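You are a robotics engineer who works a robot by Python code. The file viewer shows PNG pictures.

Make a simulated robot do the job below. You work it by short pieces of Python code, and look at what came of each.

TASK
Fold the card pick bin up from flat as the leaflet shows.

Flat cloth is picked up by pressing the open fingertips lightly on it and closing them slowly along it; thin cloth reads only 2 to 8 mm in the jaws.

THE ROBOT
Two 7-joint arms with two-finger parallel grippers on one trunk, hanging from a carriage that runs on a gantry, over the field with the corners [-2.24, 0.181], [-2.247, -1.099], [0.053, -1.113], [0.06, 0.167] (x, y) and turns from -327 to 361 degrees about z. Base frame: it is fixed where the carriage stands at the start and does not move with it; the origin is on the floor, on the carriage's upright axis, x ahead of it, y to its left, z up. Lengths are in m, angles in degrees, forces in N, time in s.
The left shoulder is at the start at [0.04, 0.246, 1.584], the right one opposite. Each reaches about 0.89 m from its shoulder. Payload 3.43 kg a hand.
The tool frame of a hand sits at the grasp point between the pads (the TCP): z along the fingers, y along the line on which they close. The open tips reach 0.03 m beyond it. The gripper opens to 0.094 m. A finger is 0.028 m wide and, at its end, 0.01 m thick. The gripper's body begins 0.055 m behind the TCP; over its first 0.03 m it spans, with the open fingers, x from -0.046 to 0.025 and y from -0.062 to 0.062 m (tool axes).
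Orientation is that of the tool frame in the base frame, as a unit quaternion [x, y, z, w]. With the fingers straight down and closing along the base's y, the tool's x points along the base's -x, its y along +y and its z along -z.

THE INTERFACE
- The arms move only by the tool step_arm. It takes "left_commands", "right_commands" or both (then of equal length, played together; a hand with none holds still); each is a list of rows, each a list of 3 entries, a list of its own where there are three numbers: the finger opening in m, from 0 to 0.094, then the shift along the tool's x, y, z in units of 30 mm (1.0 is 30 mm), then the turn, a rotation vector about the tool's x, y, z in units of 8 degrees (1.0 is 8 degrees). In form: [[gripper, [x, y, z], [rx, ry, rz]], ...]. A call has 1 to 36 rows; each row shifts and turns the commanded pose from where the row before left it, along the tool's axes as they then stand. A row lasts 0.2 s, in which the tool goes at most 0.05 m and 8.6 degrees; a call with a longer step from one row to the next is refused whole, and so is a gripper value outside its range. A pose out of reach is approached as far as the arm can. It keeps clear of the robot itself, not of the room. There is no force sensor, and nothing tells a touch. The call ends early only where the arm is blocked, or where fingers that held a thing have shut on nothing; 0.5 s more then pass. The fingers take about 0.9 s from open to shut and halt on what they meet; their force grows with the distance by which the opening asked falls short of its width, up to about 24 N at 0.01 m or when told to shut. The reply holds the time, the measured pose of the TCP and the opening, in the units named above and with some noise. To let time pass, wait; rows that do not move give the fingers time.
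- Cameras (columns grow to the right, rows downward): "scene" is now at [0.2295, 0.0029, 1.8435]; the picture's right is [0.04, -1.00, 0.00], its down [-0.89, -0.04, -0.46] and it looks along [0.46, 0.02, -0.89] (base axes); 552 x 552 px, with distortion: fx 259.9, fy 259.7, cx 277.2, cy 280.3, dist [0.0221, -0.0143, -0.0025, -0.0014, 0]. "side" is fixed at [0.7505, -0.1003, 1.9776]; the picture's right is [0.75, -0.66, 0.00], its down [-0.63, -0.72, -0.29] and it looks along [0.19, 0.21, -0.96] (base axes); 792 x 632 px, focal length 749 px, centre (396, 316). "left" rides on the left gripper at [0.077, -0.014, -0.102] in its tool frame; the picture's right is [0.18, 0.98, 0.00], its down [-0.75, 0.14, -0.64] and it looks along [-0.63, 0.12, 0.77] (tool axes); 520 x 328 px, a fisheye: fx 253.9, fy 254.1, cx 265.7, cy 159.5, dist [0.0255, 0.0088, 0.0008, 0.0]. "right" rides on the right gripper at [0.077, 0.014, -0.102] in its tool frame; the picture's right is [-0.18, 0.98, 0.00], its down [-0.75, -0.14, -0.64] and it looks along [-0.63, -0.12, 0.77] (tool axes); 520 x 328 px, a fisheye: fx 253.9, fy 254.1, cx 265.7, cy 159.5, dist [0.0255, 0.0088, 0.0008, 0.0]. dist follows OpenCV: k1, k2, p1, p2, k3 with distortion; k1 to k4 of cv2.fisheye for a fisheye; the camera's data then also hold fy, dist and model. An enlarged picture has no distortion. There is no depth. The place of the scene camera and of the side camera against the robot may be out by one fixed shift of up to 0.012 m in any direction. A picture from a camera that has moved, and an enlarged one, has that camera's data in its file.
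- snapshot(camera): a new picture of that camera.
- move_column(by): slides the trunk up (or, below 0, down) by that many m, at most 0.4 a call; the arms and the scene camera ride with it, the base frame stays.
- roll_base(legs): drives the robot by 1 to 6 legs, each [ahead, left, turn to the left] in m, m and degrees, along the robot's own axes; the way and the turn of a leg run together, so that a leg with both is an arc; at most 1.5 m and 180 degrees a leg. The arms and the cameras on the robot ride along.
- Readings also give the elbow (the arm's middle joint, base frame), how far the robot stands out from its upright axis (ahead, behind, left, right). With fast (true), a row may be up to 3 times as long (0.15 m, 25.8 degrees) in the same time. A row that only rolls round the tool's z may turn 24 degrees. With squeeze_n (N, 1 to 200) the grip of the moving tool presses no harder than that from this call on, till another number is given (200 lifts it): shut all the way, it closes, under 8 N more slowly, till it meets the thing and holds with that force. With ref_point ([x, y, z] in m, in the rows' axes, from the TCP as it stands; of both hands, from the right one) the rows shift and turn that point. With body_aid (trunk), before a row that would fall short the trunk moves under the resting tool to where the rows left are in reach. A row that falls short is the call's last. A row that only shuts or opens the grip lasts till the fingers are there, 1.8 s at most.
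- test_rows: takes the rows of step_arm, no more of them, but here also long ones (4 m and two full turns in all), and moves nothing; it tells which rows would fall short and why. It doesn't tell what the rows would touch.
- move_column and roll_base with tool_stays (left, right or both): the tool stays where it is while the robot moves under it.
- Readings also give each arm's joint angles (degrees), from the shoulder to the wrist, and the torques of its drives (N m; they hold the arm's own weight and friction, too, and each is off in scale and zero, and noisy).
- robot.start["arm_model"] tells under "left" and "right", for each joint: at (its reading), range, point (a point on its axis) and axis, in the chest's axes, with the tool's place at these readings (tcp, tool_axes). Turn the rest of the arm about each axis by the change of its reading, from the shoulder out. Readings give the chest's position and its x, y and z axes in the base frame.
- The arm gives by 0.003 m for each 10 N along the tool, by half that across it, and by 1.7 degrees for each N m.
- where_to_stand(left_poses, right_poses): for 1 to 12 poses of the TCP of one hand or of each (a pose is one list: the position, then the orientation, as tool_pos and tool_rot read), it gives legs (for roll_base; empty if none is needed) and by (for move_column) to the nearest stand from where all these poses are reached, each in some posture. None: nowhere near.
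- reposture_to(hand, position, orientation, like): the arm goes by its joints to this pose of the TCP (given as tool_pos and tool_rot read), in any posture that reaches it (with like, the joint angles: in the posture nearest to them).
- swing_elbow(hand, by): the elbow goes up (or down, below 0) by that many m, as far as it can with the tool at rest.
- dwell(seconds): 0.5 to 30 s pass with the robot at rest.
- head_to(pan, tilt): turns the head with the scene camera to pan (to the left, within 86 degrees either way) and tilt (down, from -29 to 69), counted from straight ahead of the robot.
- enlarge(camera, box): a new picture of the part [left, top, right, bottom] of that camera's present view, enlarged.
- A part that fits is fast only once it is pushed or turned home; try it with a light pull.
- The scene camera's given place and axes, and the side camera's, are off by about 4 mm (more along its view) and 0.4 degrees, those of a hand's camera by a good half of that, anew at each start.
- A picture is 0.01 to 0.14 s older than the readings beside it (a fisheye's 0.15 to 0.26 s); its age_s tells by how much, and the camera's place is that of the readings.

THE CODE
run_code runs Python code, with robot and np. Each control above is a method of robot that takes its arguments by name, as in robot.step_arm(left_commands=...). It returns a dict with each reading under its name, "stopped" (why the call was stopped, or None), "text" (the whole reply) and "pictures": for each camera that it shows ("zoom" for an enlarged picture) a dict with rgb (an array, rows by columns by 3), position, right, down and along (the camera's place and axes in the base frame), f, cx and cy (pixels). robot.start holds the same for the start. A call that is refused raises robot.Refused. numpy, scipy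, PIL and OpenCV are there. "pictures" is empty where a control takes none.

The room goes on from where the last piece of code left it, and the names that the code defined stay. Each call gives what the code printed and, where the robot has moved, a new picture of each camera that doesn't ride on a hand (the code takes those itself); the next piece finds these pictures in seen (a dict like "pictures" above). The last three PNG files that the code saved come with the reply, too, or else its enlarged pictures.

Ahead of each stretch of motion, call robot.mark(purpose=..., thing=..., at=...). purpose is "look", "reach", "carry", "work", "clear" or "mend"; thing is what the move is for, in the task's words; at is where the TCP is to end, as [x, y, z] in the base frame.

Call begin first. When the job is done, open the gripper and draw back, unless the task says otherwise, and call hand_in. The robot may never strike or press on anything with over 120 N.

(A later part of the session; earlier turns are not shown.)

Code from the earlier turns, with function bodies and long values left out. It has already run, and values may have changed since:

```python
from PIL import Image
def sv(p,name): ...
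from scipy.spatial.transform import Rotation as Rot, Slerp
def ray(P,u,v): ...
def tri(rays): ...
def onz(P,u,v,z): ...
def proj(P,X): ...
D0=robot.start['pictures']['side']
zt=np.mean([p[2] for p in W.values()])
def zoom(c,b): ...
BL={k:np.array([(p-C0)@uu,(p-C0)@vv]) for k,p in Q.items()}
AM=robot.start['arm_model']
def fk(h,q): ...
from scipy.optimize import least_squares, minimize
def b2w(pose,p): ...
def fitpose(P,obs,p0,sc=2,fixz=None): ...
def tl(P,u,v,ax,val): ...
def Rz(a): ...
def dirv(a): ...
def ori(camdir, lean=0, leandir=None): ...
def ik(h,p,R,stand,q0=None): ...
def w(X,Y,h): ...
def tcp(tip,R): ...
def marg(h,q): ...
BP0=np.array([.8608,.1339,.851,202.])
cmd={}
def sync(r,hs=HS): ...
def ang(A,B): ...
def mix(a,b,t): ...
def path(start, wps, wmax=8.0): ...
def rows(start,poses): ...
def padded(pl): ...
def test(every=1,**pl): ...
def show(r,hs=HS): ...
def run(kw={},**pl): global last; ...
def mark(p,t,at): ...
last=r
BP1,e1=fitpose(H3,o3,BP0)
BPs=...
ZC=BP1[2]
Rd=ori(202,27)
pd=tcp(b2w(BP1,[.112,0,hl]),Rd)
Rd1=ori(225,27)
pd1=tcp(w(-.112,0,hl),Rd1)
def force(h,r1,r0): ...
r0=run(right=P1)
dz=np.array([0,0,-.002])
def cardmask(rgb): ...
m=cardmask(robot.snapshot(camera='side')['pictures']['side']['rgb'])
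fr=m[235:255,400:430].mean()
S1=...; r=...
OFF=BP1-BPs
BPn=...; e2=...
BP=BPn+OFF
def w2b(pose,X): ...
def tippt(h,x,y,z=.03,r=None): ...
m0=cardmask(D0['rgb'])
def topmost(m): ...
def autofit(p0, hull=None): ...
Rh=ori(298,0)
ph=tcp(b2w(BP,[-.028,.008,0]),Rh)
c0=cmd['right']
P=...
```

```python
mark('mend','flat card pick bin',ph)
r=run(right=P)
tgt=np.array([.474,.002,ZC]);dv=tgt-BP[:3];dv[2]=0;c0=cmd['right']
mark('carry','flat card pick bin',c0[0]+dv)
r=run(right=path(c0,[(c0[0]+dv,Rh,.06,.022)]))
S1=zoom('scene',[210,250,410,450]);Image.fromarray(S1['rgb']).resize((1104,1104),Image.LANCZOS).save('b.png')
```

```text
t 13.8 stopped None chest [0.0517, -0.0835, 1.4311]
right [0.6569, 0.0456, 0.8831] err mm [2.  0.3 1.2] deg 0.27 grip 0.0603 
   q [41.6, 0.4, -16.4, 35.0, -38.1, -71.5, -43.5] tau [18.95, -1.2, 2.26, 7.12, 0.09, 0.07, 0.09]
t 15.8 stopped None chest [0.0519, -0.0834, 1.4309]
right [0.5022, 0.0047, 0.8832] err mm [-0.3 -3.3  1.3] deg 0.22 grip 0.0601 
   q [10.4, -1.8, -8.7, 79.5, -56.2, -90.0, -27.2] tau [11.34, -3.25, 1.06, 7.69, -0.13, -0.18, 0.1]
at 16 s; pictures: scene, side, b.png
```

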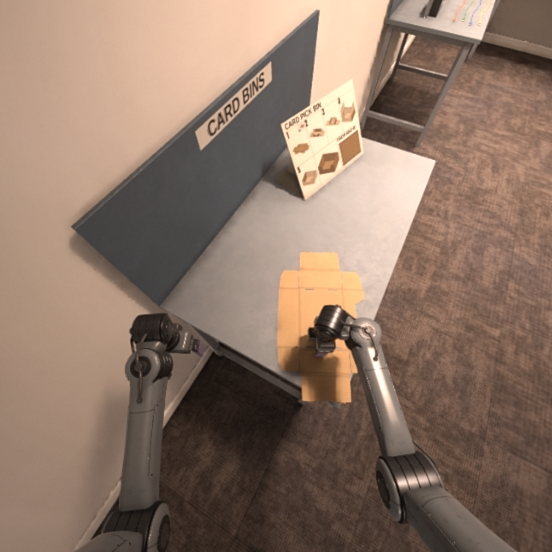

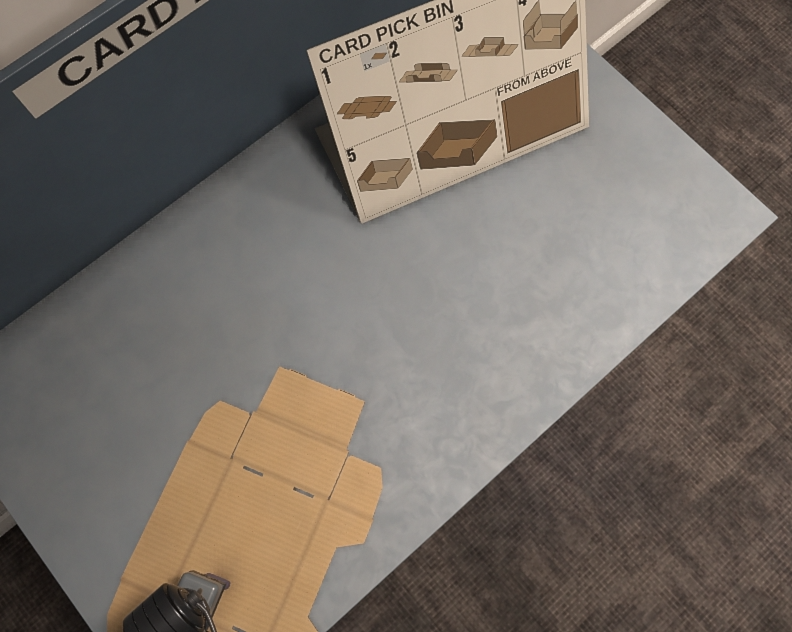

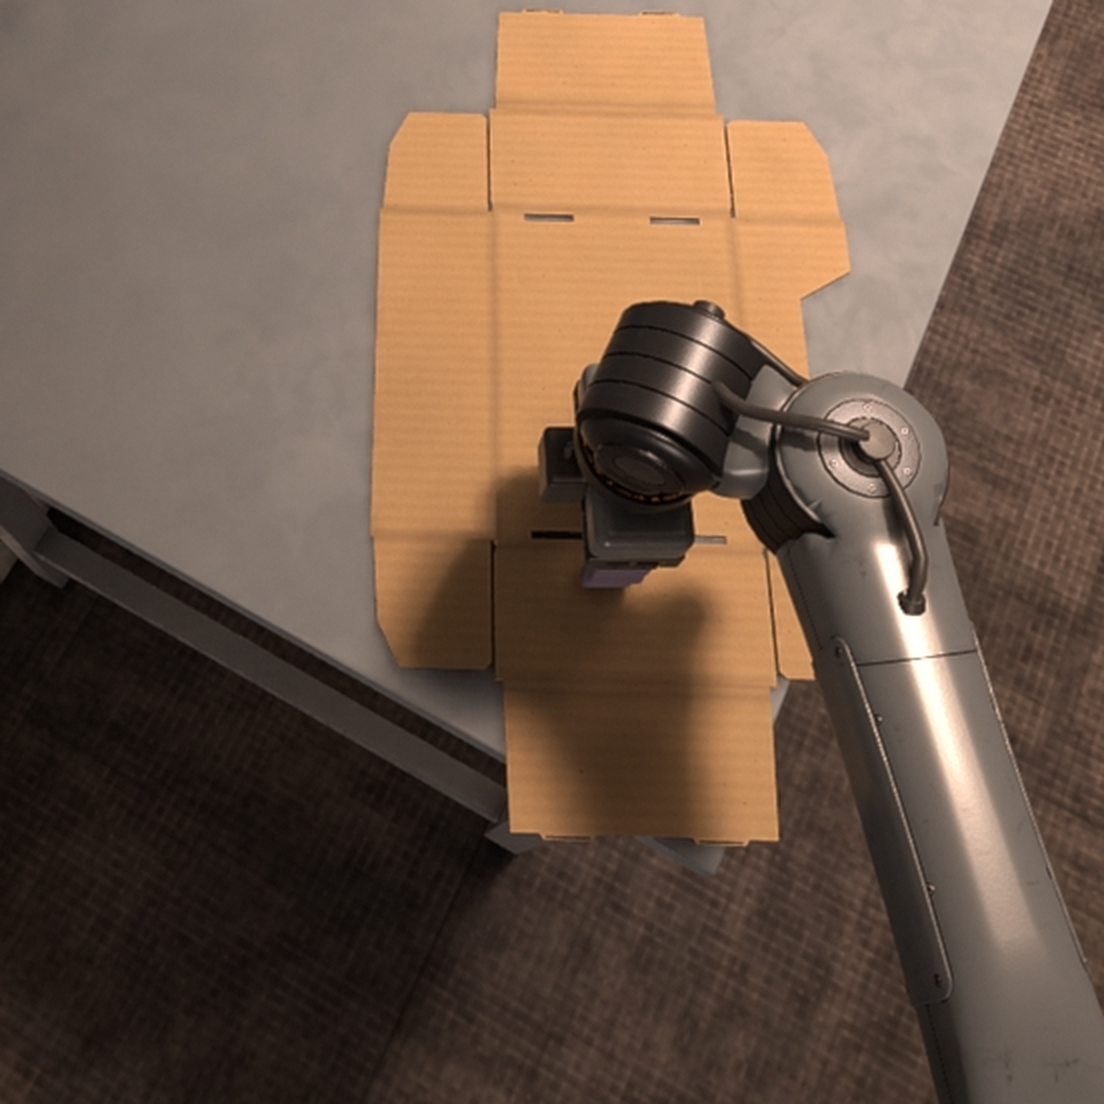

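```python
BPn,e2=fitpose(S1,{'near_in_L':(511,832),'near_in_R':(778,840),'far_in_L':(499,13),'far_in_R':(704,17),'slotFL':(549,217),'slotFR':(675,221),'cNL':(494,541),'eBN1':(398,666),'backN':(371,537),'backF':(380,208),'n1':(850,269)},BP0);BP=BPn+OFF;print(BP,e2)
for u,v in[(714,874),(788,684),(904,387),(1052,0),(0,464)]: print('edge',onz(S1,u/2-.25,v/2-.25,BPn[2]-.003)+OFF[:3])
for k in('frontN','n4','eFN1','eFN2','cNR'): print(k,b2w(BP,BL[k]))
H=robot.snapshot(camera='right')['pictures']['right'];Image.fromarray(H['rgb']).resize((1040,656),Image.LANCZOS).save('a.png')
H=robot.snapshot(camera='left')['pictures']['left'];Image.fromarray(H['rgb']).resize((1040,656),Image.LANCZOS).save('b.png')
```

```text
[  0.5896   0.0287   0.8525 206.2717] 0.790023447186968
edge [ 0.3594 -0.1262  0.8495]
edge [ 0.4669 -0.1269  0.8495]
edge [ 0.6624 -0.1284  0.8495]
edge [ 0.9829 -0.1288  0.8495]
edge [0.3633 0.3295 0.8495]
frontN [ 0.5613 -0.1516  0.8525]
n4 [ 0.5931 -0.1359  0.8525]
eFN1 [ 0.4893 -0.1672  0.8525]
eFN2 [ 0.5181 -0.1674  0.8525]
cNR [ 0.5294 -0.088   0.8525]
at 16 s; pictures: a.png, b.png
```

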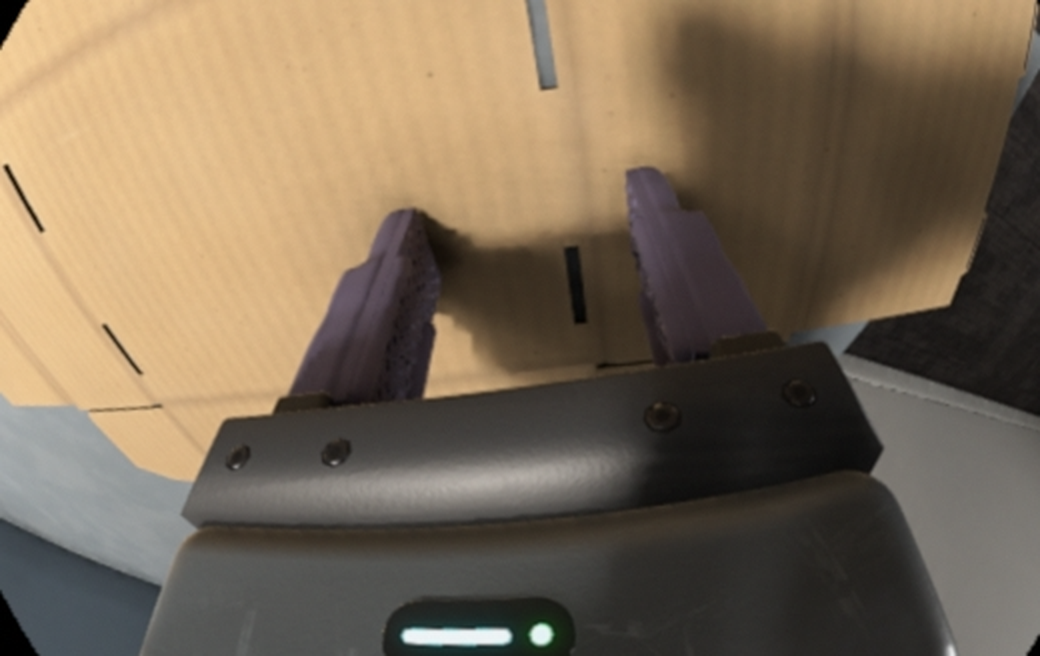

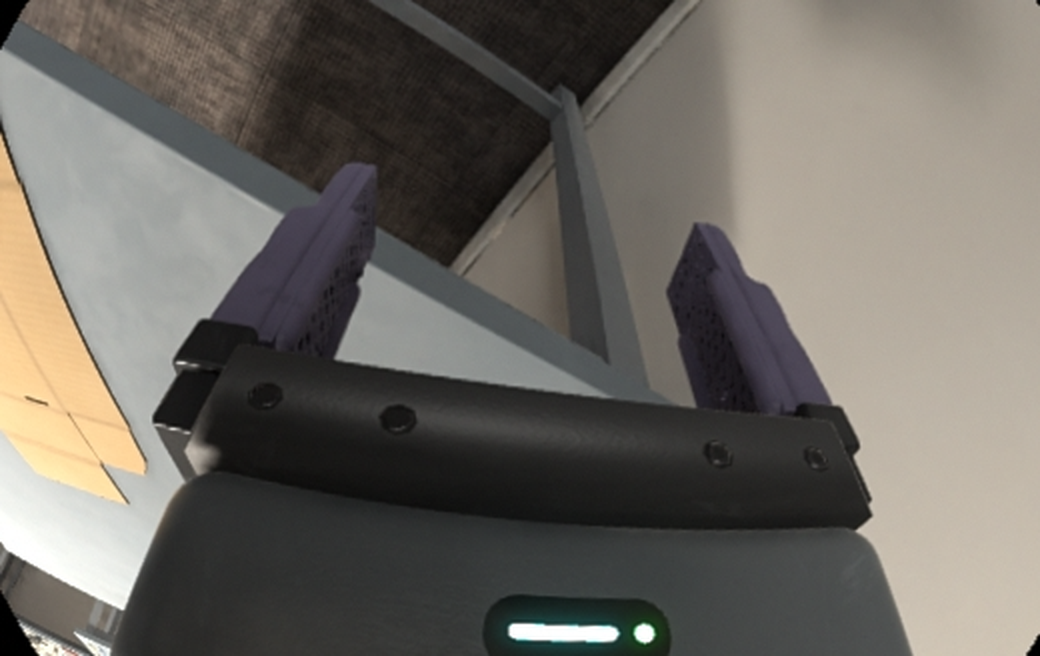

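```python
BP[2]=ZC
LEAD=np.array([-.0135,0,.03])
def lead(X,R): return np.array(X)-R@LEAD
def presspose(X,R,depth):
    low=min((R@[sx*.0135,0,.03])[2] for sx in(-1,1));p=np.array(X)-R[:,2]*.03;p[2]=X[2]-low-depth;return p
Rw=ori(286,45);c0=cmd['right']
PR=path(c0,[(c0[0]+[0,0,.045],c0[1],.06,.03,.025),(lead(b2w(BP,[.1,.175,.055]),Rw),Rw,0,.04,.03),(lead(b2w(BP,[.1,.168,-.024]),Rw),Rw,0,.025)])
RL=ori(150,20);pl_=presspose(b2w(BP,[.045,0,0]),RL,.0035)
PL=[cmd['left']]*1+path(cmd['left'],[(pl_+[0,0,.045],RL,.04,.045,.025),(pl_+[0,0,.008],RL,.04,.018,.004),(pl_,RL,.04,.005)])
test(left=PL,right=PR)
def arcpt(th,r,t=.003): 
    a=np.radians(th);return r*np.cos(a)+t*np.sin(a),r*np.sin(a)-t*np.cos(a)
def wallwp(pose,sv_,u0,u1,R,ths,r=.057,step=.013):
    o=[]
    for th in ths:
        dv_,h=arcpt(th,r);u=u0+(u1-u0)*min(1,max(0,(th-10)/45))
        o.append((lead(b2w(pose,[u,sv_*(.078+dv_),h]),R),R,0,step,.006))
    return o
PF=path(PR[-1],[(lead(b2w(BP,[.1,.136,-.024]),Rw),Rw,0,.013,.006)]+wallwp(BP,1,.1,.087,Rw,list(range(0,106,15))+[115]))
test(left=PL+[PL[-1]],right=PR+[PR[-1]]*max(0,len(PL)-len(PR))+PF)
```

```text
14 rows: every row is in reach
27 rows: right hand would fall short: row 23, 24, 25, 26, 27 (row 23: the arm would meet the robot's body; short by 0.011 m and 0.0 degrees; another posture of the arm reaches the last pose; with body_aid the robot looks for a place from which the rows are in reach)
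at 16 s; pictures: scene, side
```

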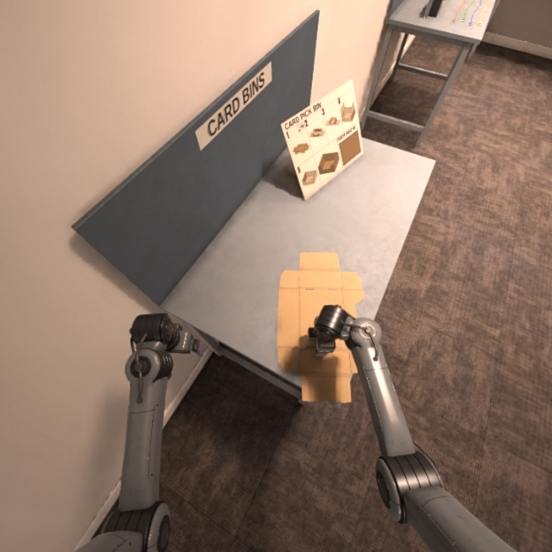

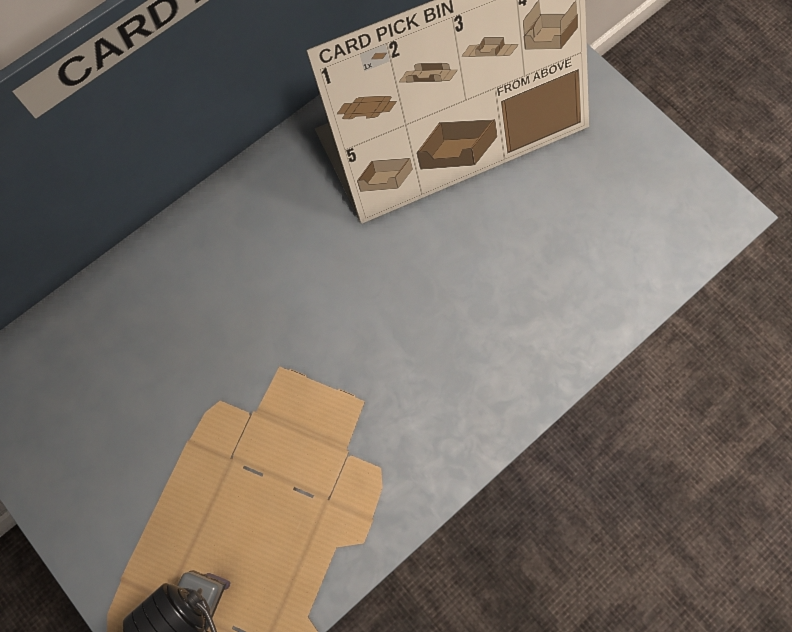

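```python
for az0,az1,ln in((286,286,45),(272,272,45),(272,255,45),(260,260,45),(272,272,55)):
    Rw=ori(az0,ln);Rw1=ori(az1,ln)
    PR=path(c0,[(c0[0]+[0,0,.045],c0[1],.06,.03,.025),(lead(b2w(BP,[.1,.175,.055]),Rw),Rw,0,.04,.03),(lead(b2w(BP,[.1,.168,-.024]),Rw),Rw,0,.025)])
    PF=path(PR[-1],[(lead(b2w(BP,[.1,.136,-.024]),Rw),Rw,0,.013,.006)]+wallwp(BP,1,.1,.087,Rw,[0,15,30,45])+wallwp(BP,1,.1,.087,Rw1,[60,75,90,105,120,135]))
    print(az0,az1,ln);test(right=PR+PF);test(left=PL+[PL[-1]],right=PR+[PR[-1]]*max(0,len(PL)-len(PR))+PF)
```

```text
286 286 45
25 rows: right hand would fall short: row 19, 22, 23, 24, 25 (row 19: the arm would meet the robot's body; short by 0.009 m and 0.0 degrees; another posture of the arm reaches the last pose; with body_aid the robot looks for a place from which the rows are in reach)
29 rows: right hand would fall short: row 23, 24, 25, 26, 27, 28, 29 (row 23: the arm would meet the robot's body; short by 0.011 m and 0.0 degrees; another posture of the arm reaches the last pose; with body_aid the robot looks for a place from which the rows are in reach)
272 272 45
26 rows: right hand would fall short: row 14, 15, 16, 17, 18, 19, 20, 21, 22, 23, 24, 25, 26 (row 14: the arm would meet the robot's body; short by 0.011 m and 0.0 degrees; another posture of the arm reaches the last pose; with body_aid the robot looks for a place from which the rows are in reach)
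29 rows: right hand would fall short: row 17, 18, 19, 20, 21, 22, 23, 24, 25, 26, 27, 28, 29 (row 17: the arm would meet the robot's body; short by 0.01 m and 0.0 degrees; another posture of the arm reaches the last pose; with body_aid the robot looks for a place from which the rows are in reach)
272 255 45
26 rows: right hand would fall short: row 14, 15, 16, 17, 18, 19, 20, 21, 22, 23, 24, 25, 26 (row 14: the arm would meet the robot's body; short by 0.011 m and 0.0 degrees; another posture of the arm reaches the last pose; with body_aid the robot looks for a place from which the rows are in reach)
29 rows: right hand would fall short: row 16, 17, 18, 19, 20, 21, 22, 23, 24, 25, 26, 27, 28, 29 (row 16: the arm would meet the robot's body; short by 0.007 m and 0.0 degrees; another posture of the arm reaches the last pose; with body_aid the robot looks for a place from which the rows are in reach)
260 260 45
27 rows: right hand would fall short: row 5, 6, 7, 8, 9, 10, 11, 12, 13, 14, 27 (row 5: the arm would meet the robot's body; short by 0.008 m and 2.0 degrees; another posture of the arm reaches the last pose; with body_aid the robot looks for a place from which the rows are in reach)
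29 rows: right hand would fall short: row 5, 6, 7, 8, 9, 10, 11, 12, 15, 16, 25, 26, 27, 28, 29 (row 5: the arm would meet the robot's body; short by 0.008 m and 2.0 degrees; another posture of the arm reaches the last pose; with body_aid the robot looks for a place from which the rows are in reach)
272 272 55
27 rows: right hand would fall short: row 6, 7, 8, 9, 10, 11, 12, 13, 14, 25, 26, 27 (row 6: the arm would meet the robot's body; short by 0.004 m and 1.0 degrees; another posture of the arm reaches the last pose; with body_aid the robot looks for a place from which the rows are in reach)
29 rows: right hand would fall short: row 6, 7, 8, 9, 10, 11, 12, 15, 16, 27, 28, 29 (row 6: the arm would meet the robot's body; short by 0.004 m and 1.0 degrees; another posture of the arm reaches the last pose; with body_aid the robot looks for a place from which the rows are in reach)
at 16 s; pictures: scene, side
```

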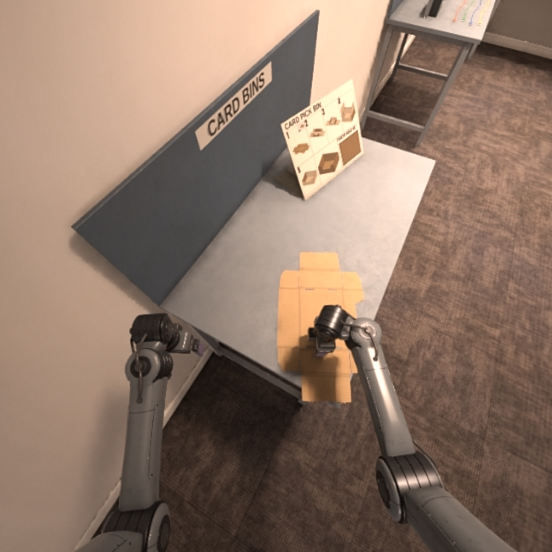

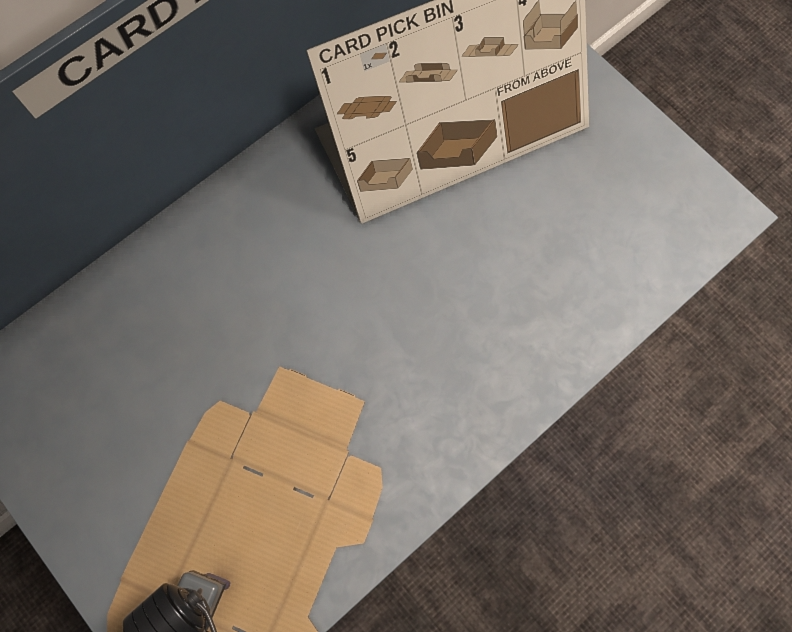

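```python
def sim(h,poses,q=None,r=None,verbose=True,start=None):
    r=r or last;q=np.array(q if q is not None else r[h+'_joint angles'],float);Rc=np.array(r['chest axes']).T;pc=np.array(r['chest position']);rg=np.array(AM[h]['range']);o=[]
    a=start or cmd[h]
    for b in poses:
        for t in np.linspace(0,1,6)[1:].tolist()+[1,1]:
            g=mix(a,b,t);p,R,pts,axs=fk(h,q)
            er=np.concatenate([Rc.T@(g[0]-pc)-p,.2*Rot.from_matrix(Rc.T@g[1]@R.T).as_rotvec()])
            J=np.hstack([np.cross(axs,p-pts),.2*axs]).T
            for _ in range(3):
                dq=np.degrees(J.T@np.linalg.solve(J@J.T+1e-5*np.eye(6),er));bad=(q+dq<rg[:,0])|(q+dq>rg[:,1])
                if not bad.any():break
                J[:,bad]=0
            q=np.clip(q+dq,rg[:,0],rg[:,1])
        a=b;o.append(q.copy())
        if verbose: print(len(o),q.round(0),(fk(h,q)[2][3]).round(2))
    return o
for az0,az1,ln in((286,286,45),(260,260,45)):
    Rw=ori(az0,ln);Rw1=ori(az1,ln)
    PR=path(c0,[(c0[0]+[0,0,.045],c0[1],.06,.03,.025),(lead(b2w(BP,[.1,.175,.055]),Rw),Rw,0,.04,.03),(lead(b2w(BP,[.1,.168,-.024]),Rw),Rw,0,.025)])
    PF=path(PR[-1],[(lead(b2w(BP,[.1,.136,-.024]),Rw),Rw,0,.013,.006)]+wallwp(BP,1,.1,.087,Rw,[0,15,30,45])+wallwp(BP,1,.1,.087,Rw1,[60,75,90,105,120,135]))
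    _=sim('right',PR+PF)
```

```text
1 [  9.  -7.  -3.  84. -59. -97. -30.] [ 0.13 -0.2  -0.33]
2 [   8.  -13.   12.   89.  -63. -100.  -39.] [ 0.11 -0.17 -0.32]
3 [  10.  -20.   29.   91.  -65. -100.  -51.] [ 0.12 -0.15 -0.31]
4 [   7.  -22.   31.   96.  -20. -100.  -96.] [ 0.11 -0.13 -0.31]
5 [  12.  -23.   41.   94.   -2. -103. -119.] [ 0.13 -0.13 -0.31]
6 [  20.  -21.   54.   89.   -1. -108. -127.] [ 0.17 -0.15 -0.3 ]
7 [  26.  -17.   64.   82.    0. -112. -133.] [ 0.2  -0.18 -0.29]
8 [  27.  -14.   67.   76.    0. -109. -135.] [ 0.2  -0.19 -0.29]
9 [  27.  -13.   68.   71.    0. -105. -136.] [ 0.2 -0.2 -0.3]
10 [  27.  -11.   69.   65.   -0. -101. -137.] [ 0.2  -0.21 -0.3 ]
11 [  26.  -13.   69.   67.   -0. -101. -137.] [ 0.2 -0.2 -0.3]
12 [  26.  -14.   68.   68.   -0. -101. -136.] [ 0.2  -0.19 -0.3 ]
13 [  26.  -16.   68.   71.    0. -102. -136.] [ 0.19 -0.18 -0.3 ]
14 [  25.  -17.   67.   73.    0. -104. -135.] [ 0.19 -0.17 -0.29]
15 [  25.  -18.   66.   76.    1. -105. -135.] [ 0.19 -0.17 -0.29]
16 [  25.  -19.   65.   78.    1. -107. -134.] [ 0.19 -0.16 -0.29]
17 [  25.  -20.   64.   80.    1. -108. -133.] [ 0.19 -0.16 -0.29]
18 [  25.  -21.   63.   82.    1. -109. -132.] [ 0.19 -0.15 -0.29]
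19 [  25.  -23.   62.   84.    2. -109. -131.] [ 0.19 -0.14 -0.29]
20 [  23.  -23.   56.   85.   13. -109. -138.] [ 0.18 -0.14 -0.29]
21 [  21.  -23.   50.   86.   23. -110. -143.] [ 0.17 -0.14 -0.29]
22 [  19.  -23.   46.   86.   30. -109. -148.] [ 0.17 -0.13 -0.3 ]
23 [  18.  -23.   43.   86.   37. -109. -152.] [ 0.16 -0.13 -0.3 ]
24 [  18.  -23.   41.   85.   43. -108. -156.] [ 0.16 -0.13 -0.3 ]
25 [  18.  -23.   39.   83.   49. -107. -161.] [ 0.16 -0.13 -0.3 ]
1 [  9.  -6.  -3.  84. -59. -97. -29.] [ 0.13 -0.21 -0.33]
2 [  7. -11.   7.  90. -61. -98. -34.] [ 0.11 -0.18 -0.33]
3 [  5. -15.  18.  93. -62. -96. -39.] [ 0.1  -0.17 -0.33]
4 [  6. -20.  30.  95. -64. -95. -45.] [ 0.1  -0.15 -0.32]
5 [  8. -22.  40.  95. -65. -92. -49.] [ 0.11 -0.14 -0.32]
6 [ 10. -22.  47.  94. -65. -89. -51.] [ 0.12 -0.14 -0.31]
7 [ 16. -22.  58.  90. -65. -89. -55.] [ 0.14 -0.14 -0.31]
8 [  39.  -22.   99.   86.  -65. -108.  -79.] [ 0.24 -0.15 -0.25]
9 [  45.  -18.  113.   84.  -76. -110.  -75.] [ 0.27 -0.17 -0.24]
10 [  40.  -16.  110.   78.  -76. -105.  -73.] [ 0.25 -0.18 -0.26]
11 [ 34. -15. 103.  73. -75. -97. -70.] [ 0.22 -0.19 -0.28]
12 [ 28. -14.  94.  68. -71. -89. -69.] [ 0.19 -0.2  -0.3 ]
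13 [ 27. -15.  93.  70. -71. -89. -69.] [ 0.19 -0.19 -0.3 ]
14 [ 27. -17.  92.  71. -70. -88. -68.] [ 0.19 -0.18 -0.3 ]
15 [ 28. -19.  94.  73. -72. -89. -68.] [ 0.19 -0.17 -0.29]
16 [ 31. -20.  99.  76. -75. -93. -67.] [ 0.21 -0.16 -0.28]
17 [ 35. -21. 103.  78. -77. -97. -68.] [ 0.22 -0.15 -0.27]
18 [  38.  -22.  106.   81.  -77. -100.  -69.] [ 0.23 -0.15 -0.26]
19 [  40.  -23.  108.   83.  -79. -102.  -68.] [ 0.24 -0.14 -0.25]
20 [  43.  -23.  112.   84.  -84. -105.  -65.] [ 0.25 -0.14 -0.24]
21 [  46.  -23.  116.   84.  -84. -108.  -67.] [ 0.26 -0.14 -0.23]
22 [  49.  -23.  119.   85.  -84. -110.  -69.] [ 0.27 -0.14 -0.22]
23 [  51.  -23.  123.   85.  -84. -112.  -71.] [ 0.28 -0.14 -0.22]
24 [  52.  -23.  125.   85.  -84. -113.  -73.] [ 0.28 -0.14 -0.21]
25 [  53.  -23.  127.   84.  -84. -114.  -74.] [ 0.28 -0.14 -0.21]
26 [  52.  -23.  127.   82.  -84. -113.  -74.] [ 0.28 -0.14 -0.21]
27 [  50.  -23.  126.   79.  -84. -112.  -73.] [ 0.27 -0.14 -0.22]
at 16 s; pictures: none, as the robot has not moved
```

```python
def stand(r=None):
    r=r or last;a=r['chest axes'][0];return [*r['chest position'],np.degrees(np.arctan2(a[1],a[0]))]
def ikj2(h,p,R,j2,q0,st=None):
    x,y,z,hd=st or stand();Rc=Rz(hd);pc=Rc.T@(np.array(p)-[x,y,z]);Rg=Rc.T@R;rg=np.array(AM[h]['range'])
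    def f(q):
        a,b,_,_=fk(h,q);return np.concatenate([(a-pc)*1000,Rot.from_matrix(b@Rg.T).as_rotvec()*300,[.2*(q[1]-j2)]])
    s=least_squares(f,np.clip(np.array(q0,float),rg[:,0]+1,rg[:,1]-1),bounds=(rg[:,0],rg[:,1]),max_nfev=80);return s.x,np.linalg.norm(s.fun[:6])
def jpath(h,q1,q0=None):
    q0=np.array(q0 if q0 is not None else last[h+'_joint angles']);Rc=np.array(last['chest axes']).T
    for t in np.linspace(0,1,7):
        p,R,_,_=fk(h,q0+(q1-q0)*t);print('   tip',(Rc@(p+.03*R[:,2])+last['chest position']).round(3),(Rc@R[:,2]).round(2))
Rw=ori(280,45);pre=lead(b2w(BP,[.1,.175,.05]),Rw)
Plift=path(c0,[(c0[0]+[0,-.01,.05],c0[1],.02,.025)]);ql=sim('right',Plift)[-1]
for j2 in (25,40,55):
    q,er=ikj2('right',pre,Rw,j2,[20,j2,-50,80,-50,-20,0]);print(j2,q.round(0),round(er,2));jpath('right',q,ql)
    s0=(pre,Rw,0)
    PF=path(s0,[(lead(b2w(BP,[.1,.168,-.024]),Rw),Rw,0,.025,.01),(lead(b2w(BP,[.1,.136,-.024]),Rw),Rw,0,.013,.006)]+wallwp(BP,1,.1,.087,Rw,[0,15,30,45,60,75,90,105,120]))
    o=sim('right',PF,q,verbose=False,start=s0);print(np.array(o)[::4].round(0),o[-1].round(0))
_=sim('left',PL)
```

```text
1 [ 10.  -4.  -5.  82. -58. -94. -28.] [ 0.13 -0.22 -0.33]
2 [  9.  -8.  -1.  85. -59. -98. -31.] [ 0.12 -0.2  -0.33]
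3 [   8.  -11.    2.   89.  -60. -102.  -33.] [ 0.12 -0.18 -0.33]
25 [  8.  34.   4.  68. -84. -11.  -7.] 0.1
   tip [ 0.502 -0.002  0.902] [-0. -0. -1.]
   tip [ 0.525 -0.018  0.871] [ 0.02  0.12 -0.99]
   tip [ 0.543 -0.04   0.851] [ 0.02  0.25 -0.97]
   tip [ 0.555 -0.069  0.842] [-0.01  0.37 -0.93]
   tip [ 0.564 -0.103  0.845] [-0.05  0.48 -0.87]
   tip [ 0.571 -0.141  0.863] [-0.09  0.59 -0.8 ]
   tip [ 0.579 -0.182  0.894] [-0.12  0.7  -0.71]
[[  9.  33.   2.  63. -81. -11. -11.]
 [ 11.  29.  -2.  55. -75. -12. -18.]
 [  8.  30.   1.  68. -79. -14.  -7.]
 [  7.  27.   2.  78. -81. -18.   1.]] [  6.  24.  -0.  80. -78. -21.   2.]
40 [  8.  40.  -5.  71. -78.  -3.  -3.] 0.0
   tip [ 0.502 -0.002  0.902] [-0. -0. -1.]
   tip [ 0.528 -0.014  0.873] [ 0.04  0.13 -0.99]
   tip [ 0.546 -0.034  0.853] [ 0.04  0.26 -0.96]
   tip [ 0.558 -0.061  0.844] [ 0.02  0.39 -0.92]
   tip [ 0.566 -0.096  0.847] [-0.03  0.5  -0.87]
   tip [ 0.572 -0.137  0.864] [-0.08  0.6  -0.79]
   tip [ 0.579 -0.182  0.894] [-0.12  0.7  -0.71]
[[  9.  39.  -7.  65. -76.  -3.  -7.]
 [ 11.  34. -12.  58. -70.  -4. -13.]
 [  8.  35.  -8.  71. -74.  -7.  -3.]
 [  7.  33.  -7.  80. -74. -11.   5.]] [  7.  30.  -9.  82. -72. -14.   6.]
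55 [ 14.  55. -34.  77. -57.  15.  10.] 0.0
   tip [ 0.502 -0.002  0.902] [-0. -0. -1.]
   tip [0.539 0.003 0.884] [ 0.09  0.16 -0.98]
   tip [ 0.563 -0.004  0.871] [ 0.12  0.31 -0.94]
   tip [ 0.576 -0.026  0.862] [ 0.1   0.43 -0.89]
   tip [ 0.581 -0.064  0.861] [ 0.04  0.54 -0.84]
   tip [ 0.581 -0.117  0.87 ] [-0.04  0.63 -0.78]
   tip [ 0.579 -0.182  0.894] [-0.12  0.7  -0.71]
[[ 16.  52. -37.  72. -57.  16.   7.]
 [ 17.  45. -40.  64. -53.  14.   3.]
 [ 15.  50. -36.  76. -55.  11.  10.]
 [ 15.  49. -35.  84. -55.   5.  17.]] [ 15.  46. -36.  86. -54.   1.  18.]
1 [  -6.   -1.    8.  106.   -2. -100.   -6.] [ 0.04  0.24 -0.34]
2 [ -6.  -2.   3. 106.  -3. -98.  -6.] [ 0.04  0.24 -0.34]
3 [ -5.  -3.  -2. 105.  -4. -96.  -6.] [ 0.04  0.23 -0.34]
4 [ -4.  -3.  -7. 103.  -6. -94.  -5.] [ 0.05  0.22 -0.34]
5 [ -2.  -4. -11. 101.  -7. -92.  -5.] [ 0.06  0.22 -0.34]
6 [ -0.  -5. -16.  98.  -8. -89.  -5.] [ 0.07  0.21 -0.34]
7 [  2.  -6. -20.  93.  -9. -86.  -6.] [ 0.08  0.2  -0.33]
8 [  5.  -8. -24.  89. -10. -83.  -6.] [ 0.1   0.19 -0.33]
9 [  9. -10. -27.  83. -11. -80.  -8.] [ 0.12  0.17 -0.32]
10 [ 13. -12. -29.  76. -11. -76.  -9.] [ 0.14  0.16 -0.31]
11 [ 16. -15. -31.  68. -12. -71. -11.] [ 0.16  0.15 -0.3 ]
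12 [ 17. -15. -31.  65. -11. -68. -11.] [ 0.16  0.14 -0.3 ]
13 [ 18. -15. -32.  62. -11. -66. -11.] [ 0.16  0.14 -0.3 ]
14 [ 18. -15. -32.  61. -11. -65. -11.] [ 0.16  0.14 -0.3 ]
at 16 s; pictures: none, as the robot has not moved
```

```python
Rw=ori(280,45);pre=lead(b2w(BP,[.1,.175,.08]),Rw)
Plift=path(c0,[(c0[0]+[.01,-.025,.075],c0[1],0,.028)])
q,er=ikj2('right',pre,Rw,56,[20,55,-50,80,-50,-20,0]);print(q,er)
mark('reach','front wall of the card pick bin',lead(b2w(BP,[.1,.168,-.024]),Rw))
r=run(right=Plift)
jpath('right',q)
r=robot.reposture_to(hand='right',position=pre.tolist(),orientation=Rot.from_matrix(Rw).as_quat().tolist(),like=q.tolist());last=r;cmd['right']=(pre,Rw,0);show(r)
PR=path(cmd['right'],[(lead(b2w(BP,[.1,.168,-.024]),Rw),Rw,0,.02)])
PL=path(cmd['left'],[(pl_+[0,0,.045],RL,.04,.045,.025),(pl_+[0,0,.008],RL,.04,.018,.004),(pl_,RL,.04,.005)])
PF=path(PR[-1],[(lead(b2w(BP,[.1,.136,-.024]),Rw),Rw,0,.013,.006)]+wallwp(BP,1,.1,.087,Rw,[0,15,30,45,60,75,90,105,120,135]))
test(left=PL,right=PR+[PR[-1]]*(len(PL)-len(PR))+PF)
```

```text
[ 11.0162  56.     -27.006   82.0728 -61.2088  12.8436  12.3857] 4.497091014073862e-13
t 17.8 stopped None chest [0.0517, -0.0835, 1.4306]
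right [0.513, -0.0191, 0.9561] err mm [ 0.5 -2.1 -0.8] deg 0.27 grip 0.0 
   q [4.0, -5.0, -7.5, 98.1, -18.6, -103.4, -66.4] tau [11.35, -3.31, -0.49, 9.0, -0.17, -0.1, 0.19]
   tip [ 0.513 -0.019  0.926] [-0.  0. -1.]
   tip [ 0.578 -0.022  0.909] [ 0.24  0.11 -0.96]
   tip [ 0.618 -0.026  0.899] [ 0.36  0.26 -0.9 ]
   tip [ 0.631 -0.038  0.893] [ 0.35  0.42 -0.84]
   tip [ 0.624 -0.069  0.889] [ 0.23  0.56 -0.8 ]
   tip [ 0.603 -0.118  0.897] [ 0.06  0.64 -0.76]
   tip [ 0.579 -0.182  0.923] [-0.12  0.7  -0.71]
t 21.0 stopped None chest [0.0517, -0.0835, 1.4309]
left [0.279, 0.3519, 0.9347] err mm [-0.9 -0.2  0.4] deg 0.0 grip 0.0941 
   q [-5.9, -1.2, 8.1, 106.2, -1.9, -100.2, -6.4] tau [8.41, 1.88, -0.52, 8.76, -0.02, -0.03, -0.07]
right [0.5827, -0.2032, 0.9449] err mm [-0.1 -0.4 -0.1] deg 0.25 grip 0.0 
   q [11.1, 55.9, -27.1, 81.9, -61.3, 13.0, 12.4] tau [11.24, 12.2, 8.49, 4.43, 0.11, 0.74, 0.09]
28 rows: every row is in reach
at 21 s; pictures: scene, side
```

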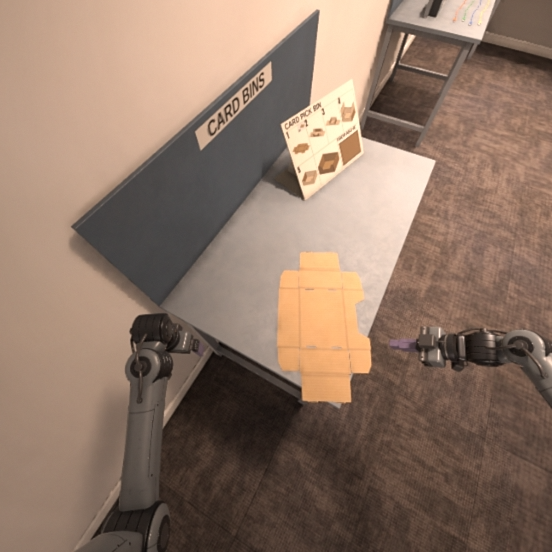

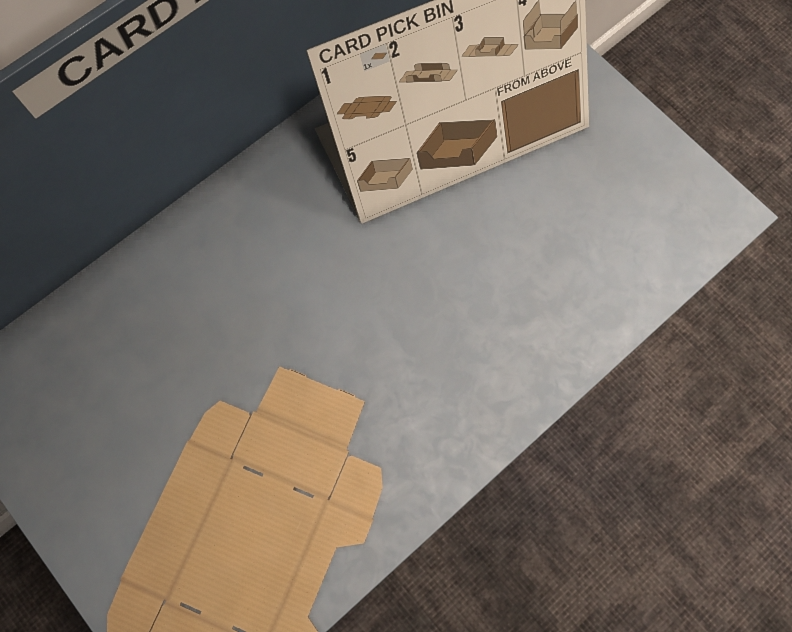

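```python
sync(last,['left'])
PL=path(cmd['left'],[(pl_+[0,0,.045],RL,.04,.045,.025),(pl_+[0,0,.008],RL,.04,.018,.004),(pl_,RL,.04,.005)])
mark('reach','floor and front wall of the card pick bin',pl_)
r=run(left=PL,right=[cmd['right']]*(len(PL)-len(PR))+PR)
def look(box=(240,240,440,440),name='a.png',cam='scene',sc=2):
    Z=zoom(cam,box);h_,w_=Z['rgb'].shape[:2];Image.fromarray(Z['rgb']).resize((int(w_*sc),int(h_*sc)),Image.LANCZOS).save(name);return Z
S1=look((300,285,420,405))
print((proj(S1,tippt('right',-.0135,0)-OFF[:3])+.5)*2-.5,(proj(S1,b2w(BP,BL['frontN'])-OFF[:3])+.5)*2-.5)
H=robot.snapshot(camera='right')['pictures']['right'];Image.fromarray(H['rgb']).resize((1040,656),Image.LANCZOS).save('b.png')
```

```text
t 24.5 stopped None chest [0.0527, -0.0817, 1.4322]
left [0.5401, 0.013, 0.885] err mm [-0.3 -0.9  2.4] deg 0.27 grip 0.0402 
   q [23.0, -10.1, -38.6, 59.7, -26.2, -61.7, 9.8] tau [12.75, -6.51, 1.26, 5.96, 0.2, 0.12, -0.11]
right [0.5812, -0.1941, 0.8404] err mm [ 1.5  2.5 -0.6] deg 0.08 grip 0.0 
   q [18.7, 44.6, -38.0, 57.8, -57.9, 15.9, -2.6] tau [11.42, 11.39, 7.24, 4.35, -0.11, 0.62, 0.2]
[[676.8005 592.2726]] [[652.6239 597.1158]]
at 25 s; pictures: scene, side, a.png, b.png
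```

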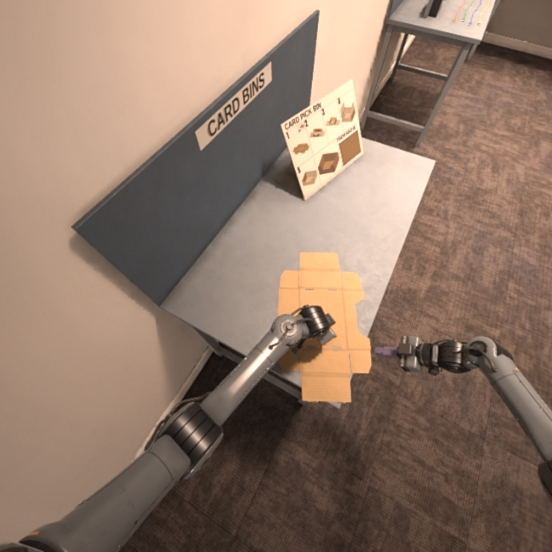

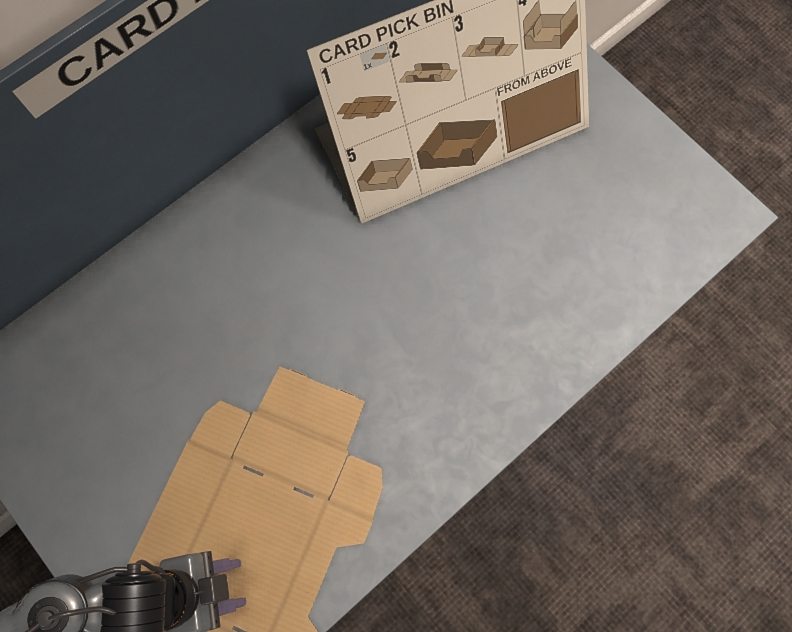

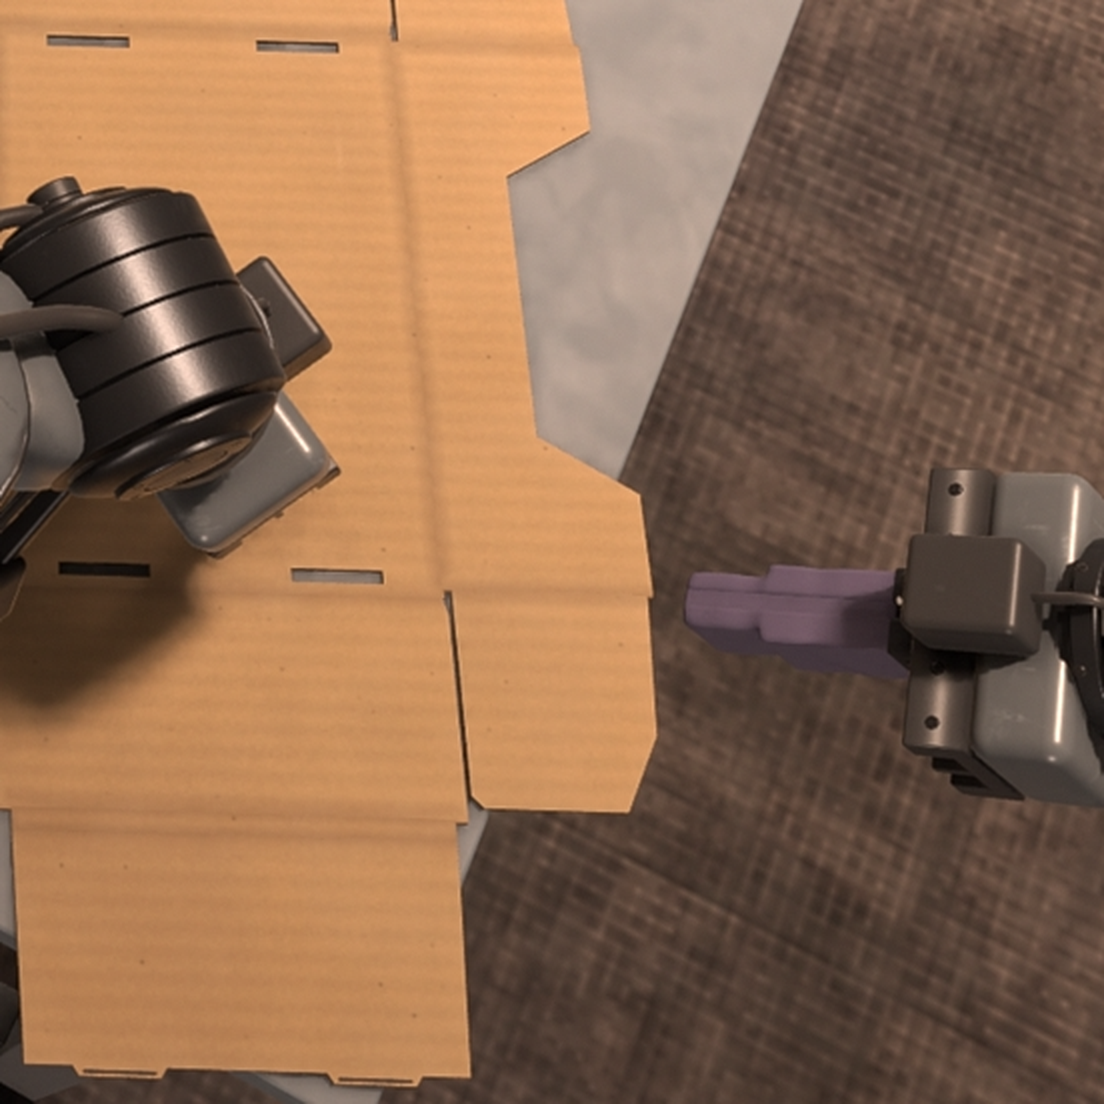

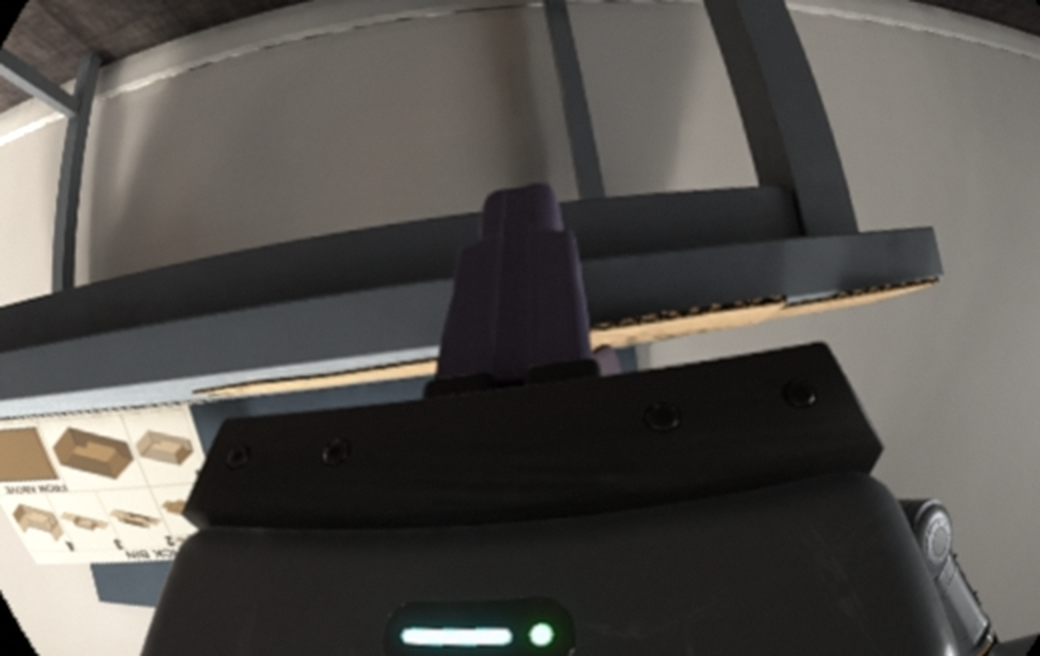

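```python
PF=path(cmd['right'],[(lead(b2w(BP,[.1,.137,-.024]),Rw),Rw,0,.013,.006)]+wallwp(BP,1,.1,.087,Rw,[0,15,30,45,60,75,90,105,115],r=.058))
mark('work','front wall of the card pick bin',PF[-1][0])
rb=last
r=run(right=PF);show(r,['left'])
S1=look((300,265,430,395))
D1=look((200,400,440,632),'b.png','side',1.5)
```

```text
t 27.6 stopped None chest [0.0529, -0.0819, 1.4321]
right [0.5418, -0.0926, 0.9191] err mm [-0.1 -2.   0.3] deg 0.29 grip 0.0 
   q [13.1, 44.9, -32.0, 86.2, -56.7, -0.1, 17.0] tau [13.08, 6.35, 8.24, 6.59, 1.16, 0.99, 0.21]
t 27.6 stopped None chest [0.0529, -0.0819, 1.4321]
left [0.5431, 0.0148, 0.8868] err mm [2.7 0.9 4.2] deg 0.34 grip 0.0399 
   q [23.2, -10.0, -38.6, 59.6, -26.0, -61.5, 9.8] tau [10.69, -8.7, -0.58, 6.15, -0.53, 0.13, -0.07]
at 28 s; pictures: scene, side, a.png, b.png
```

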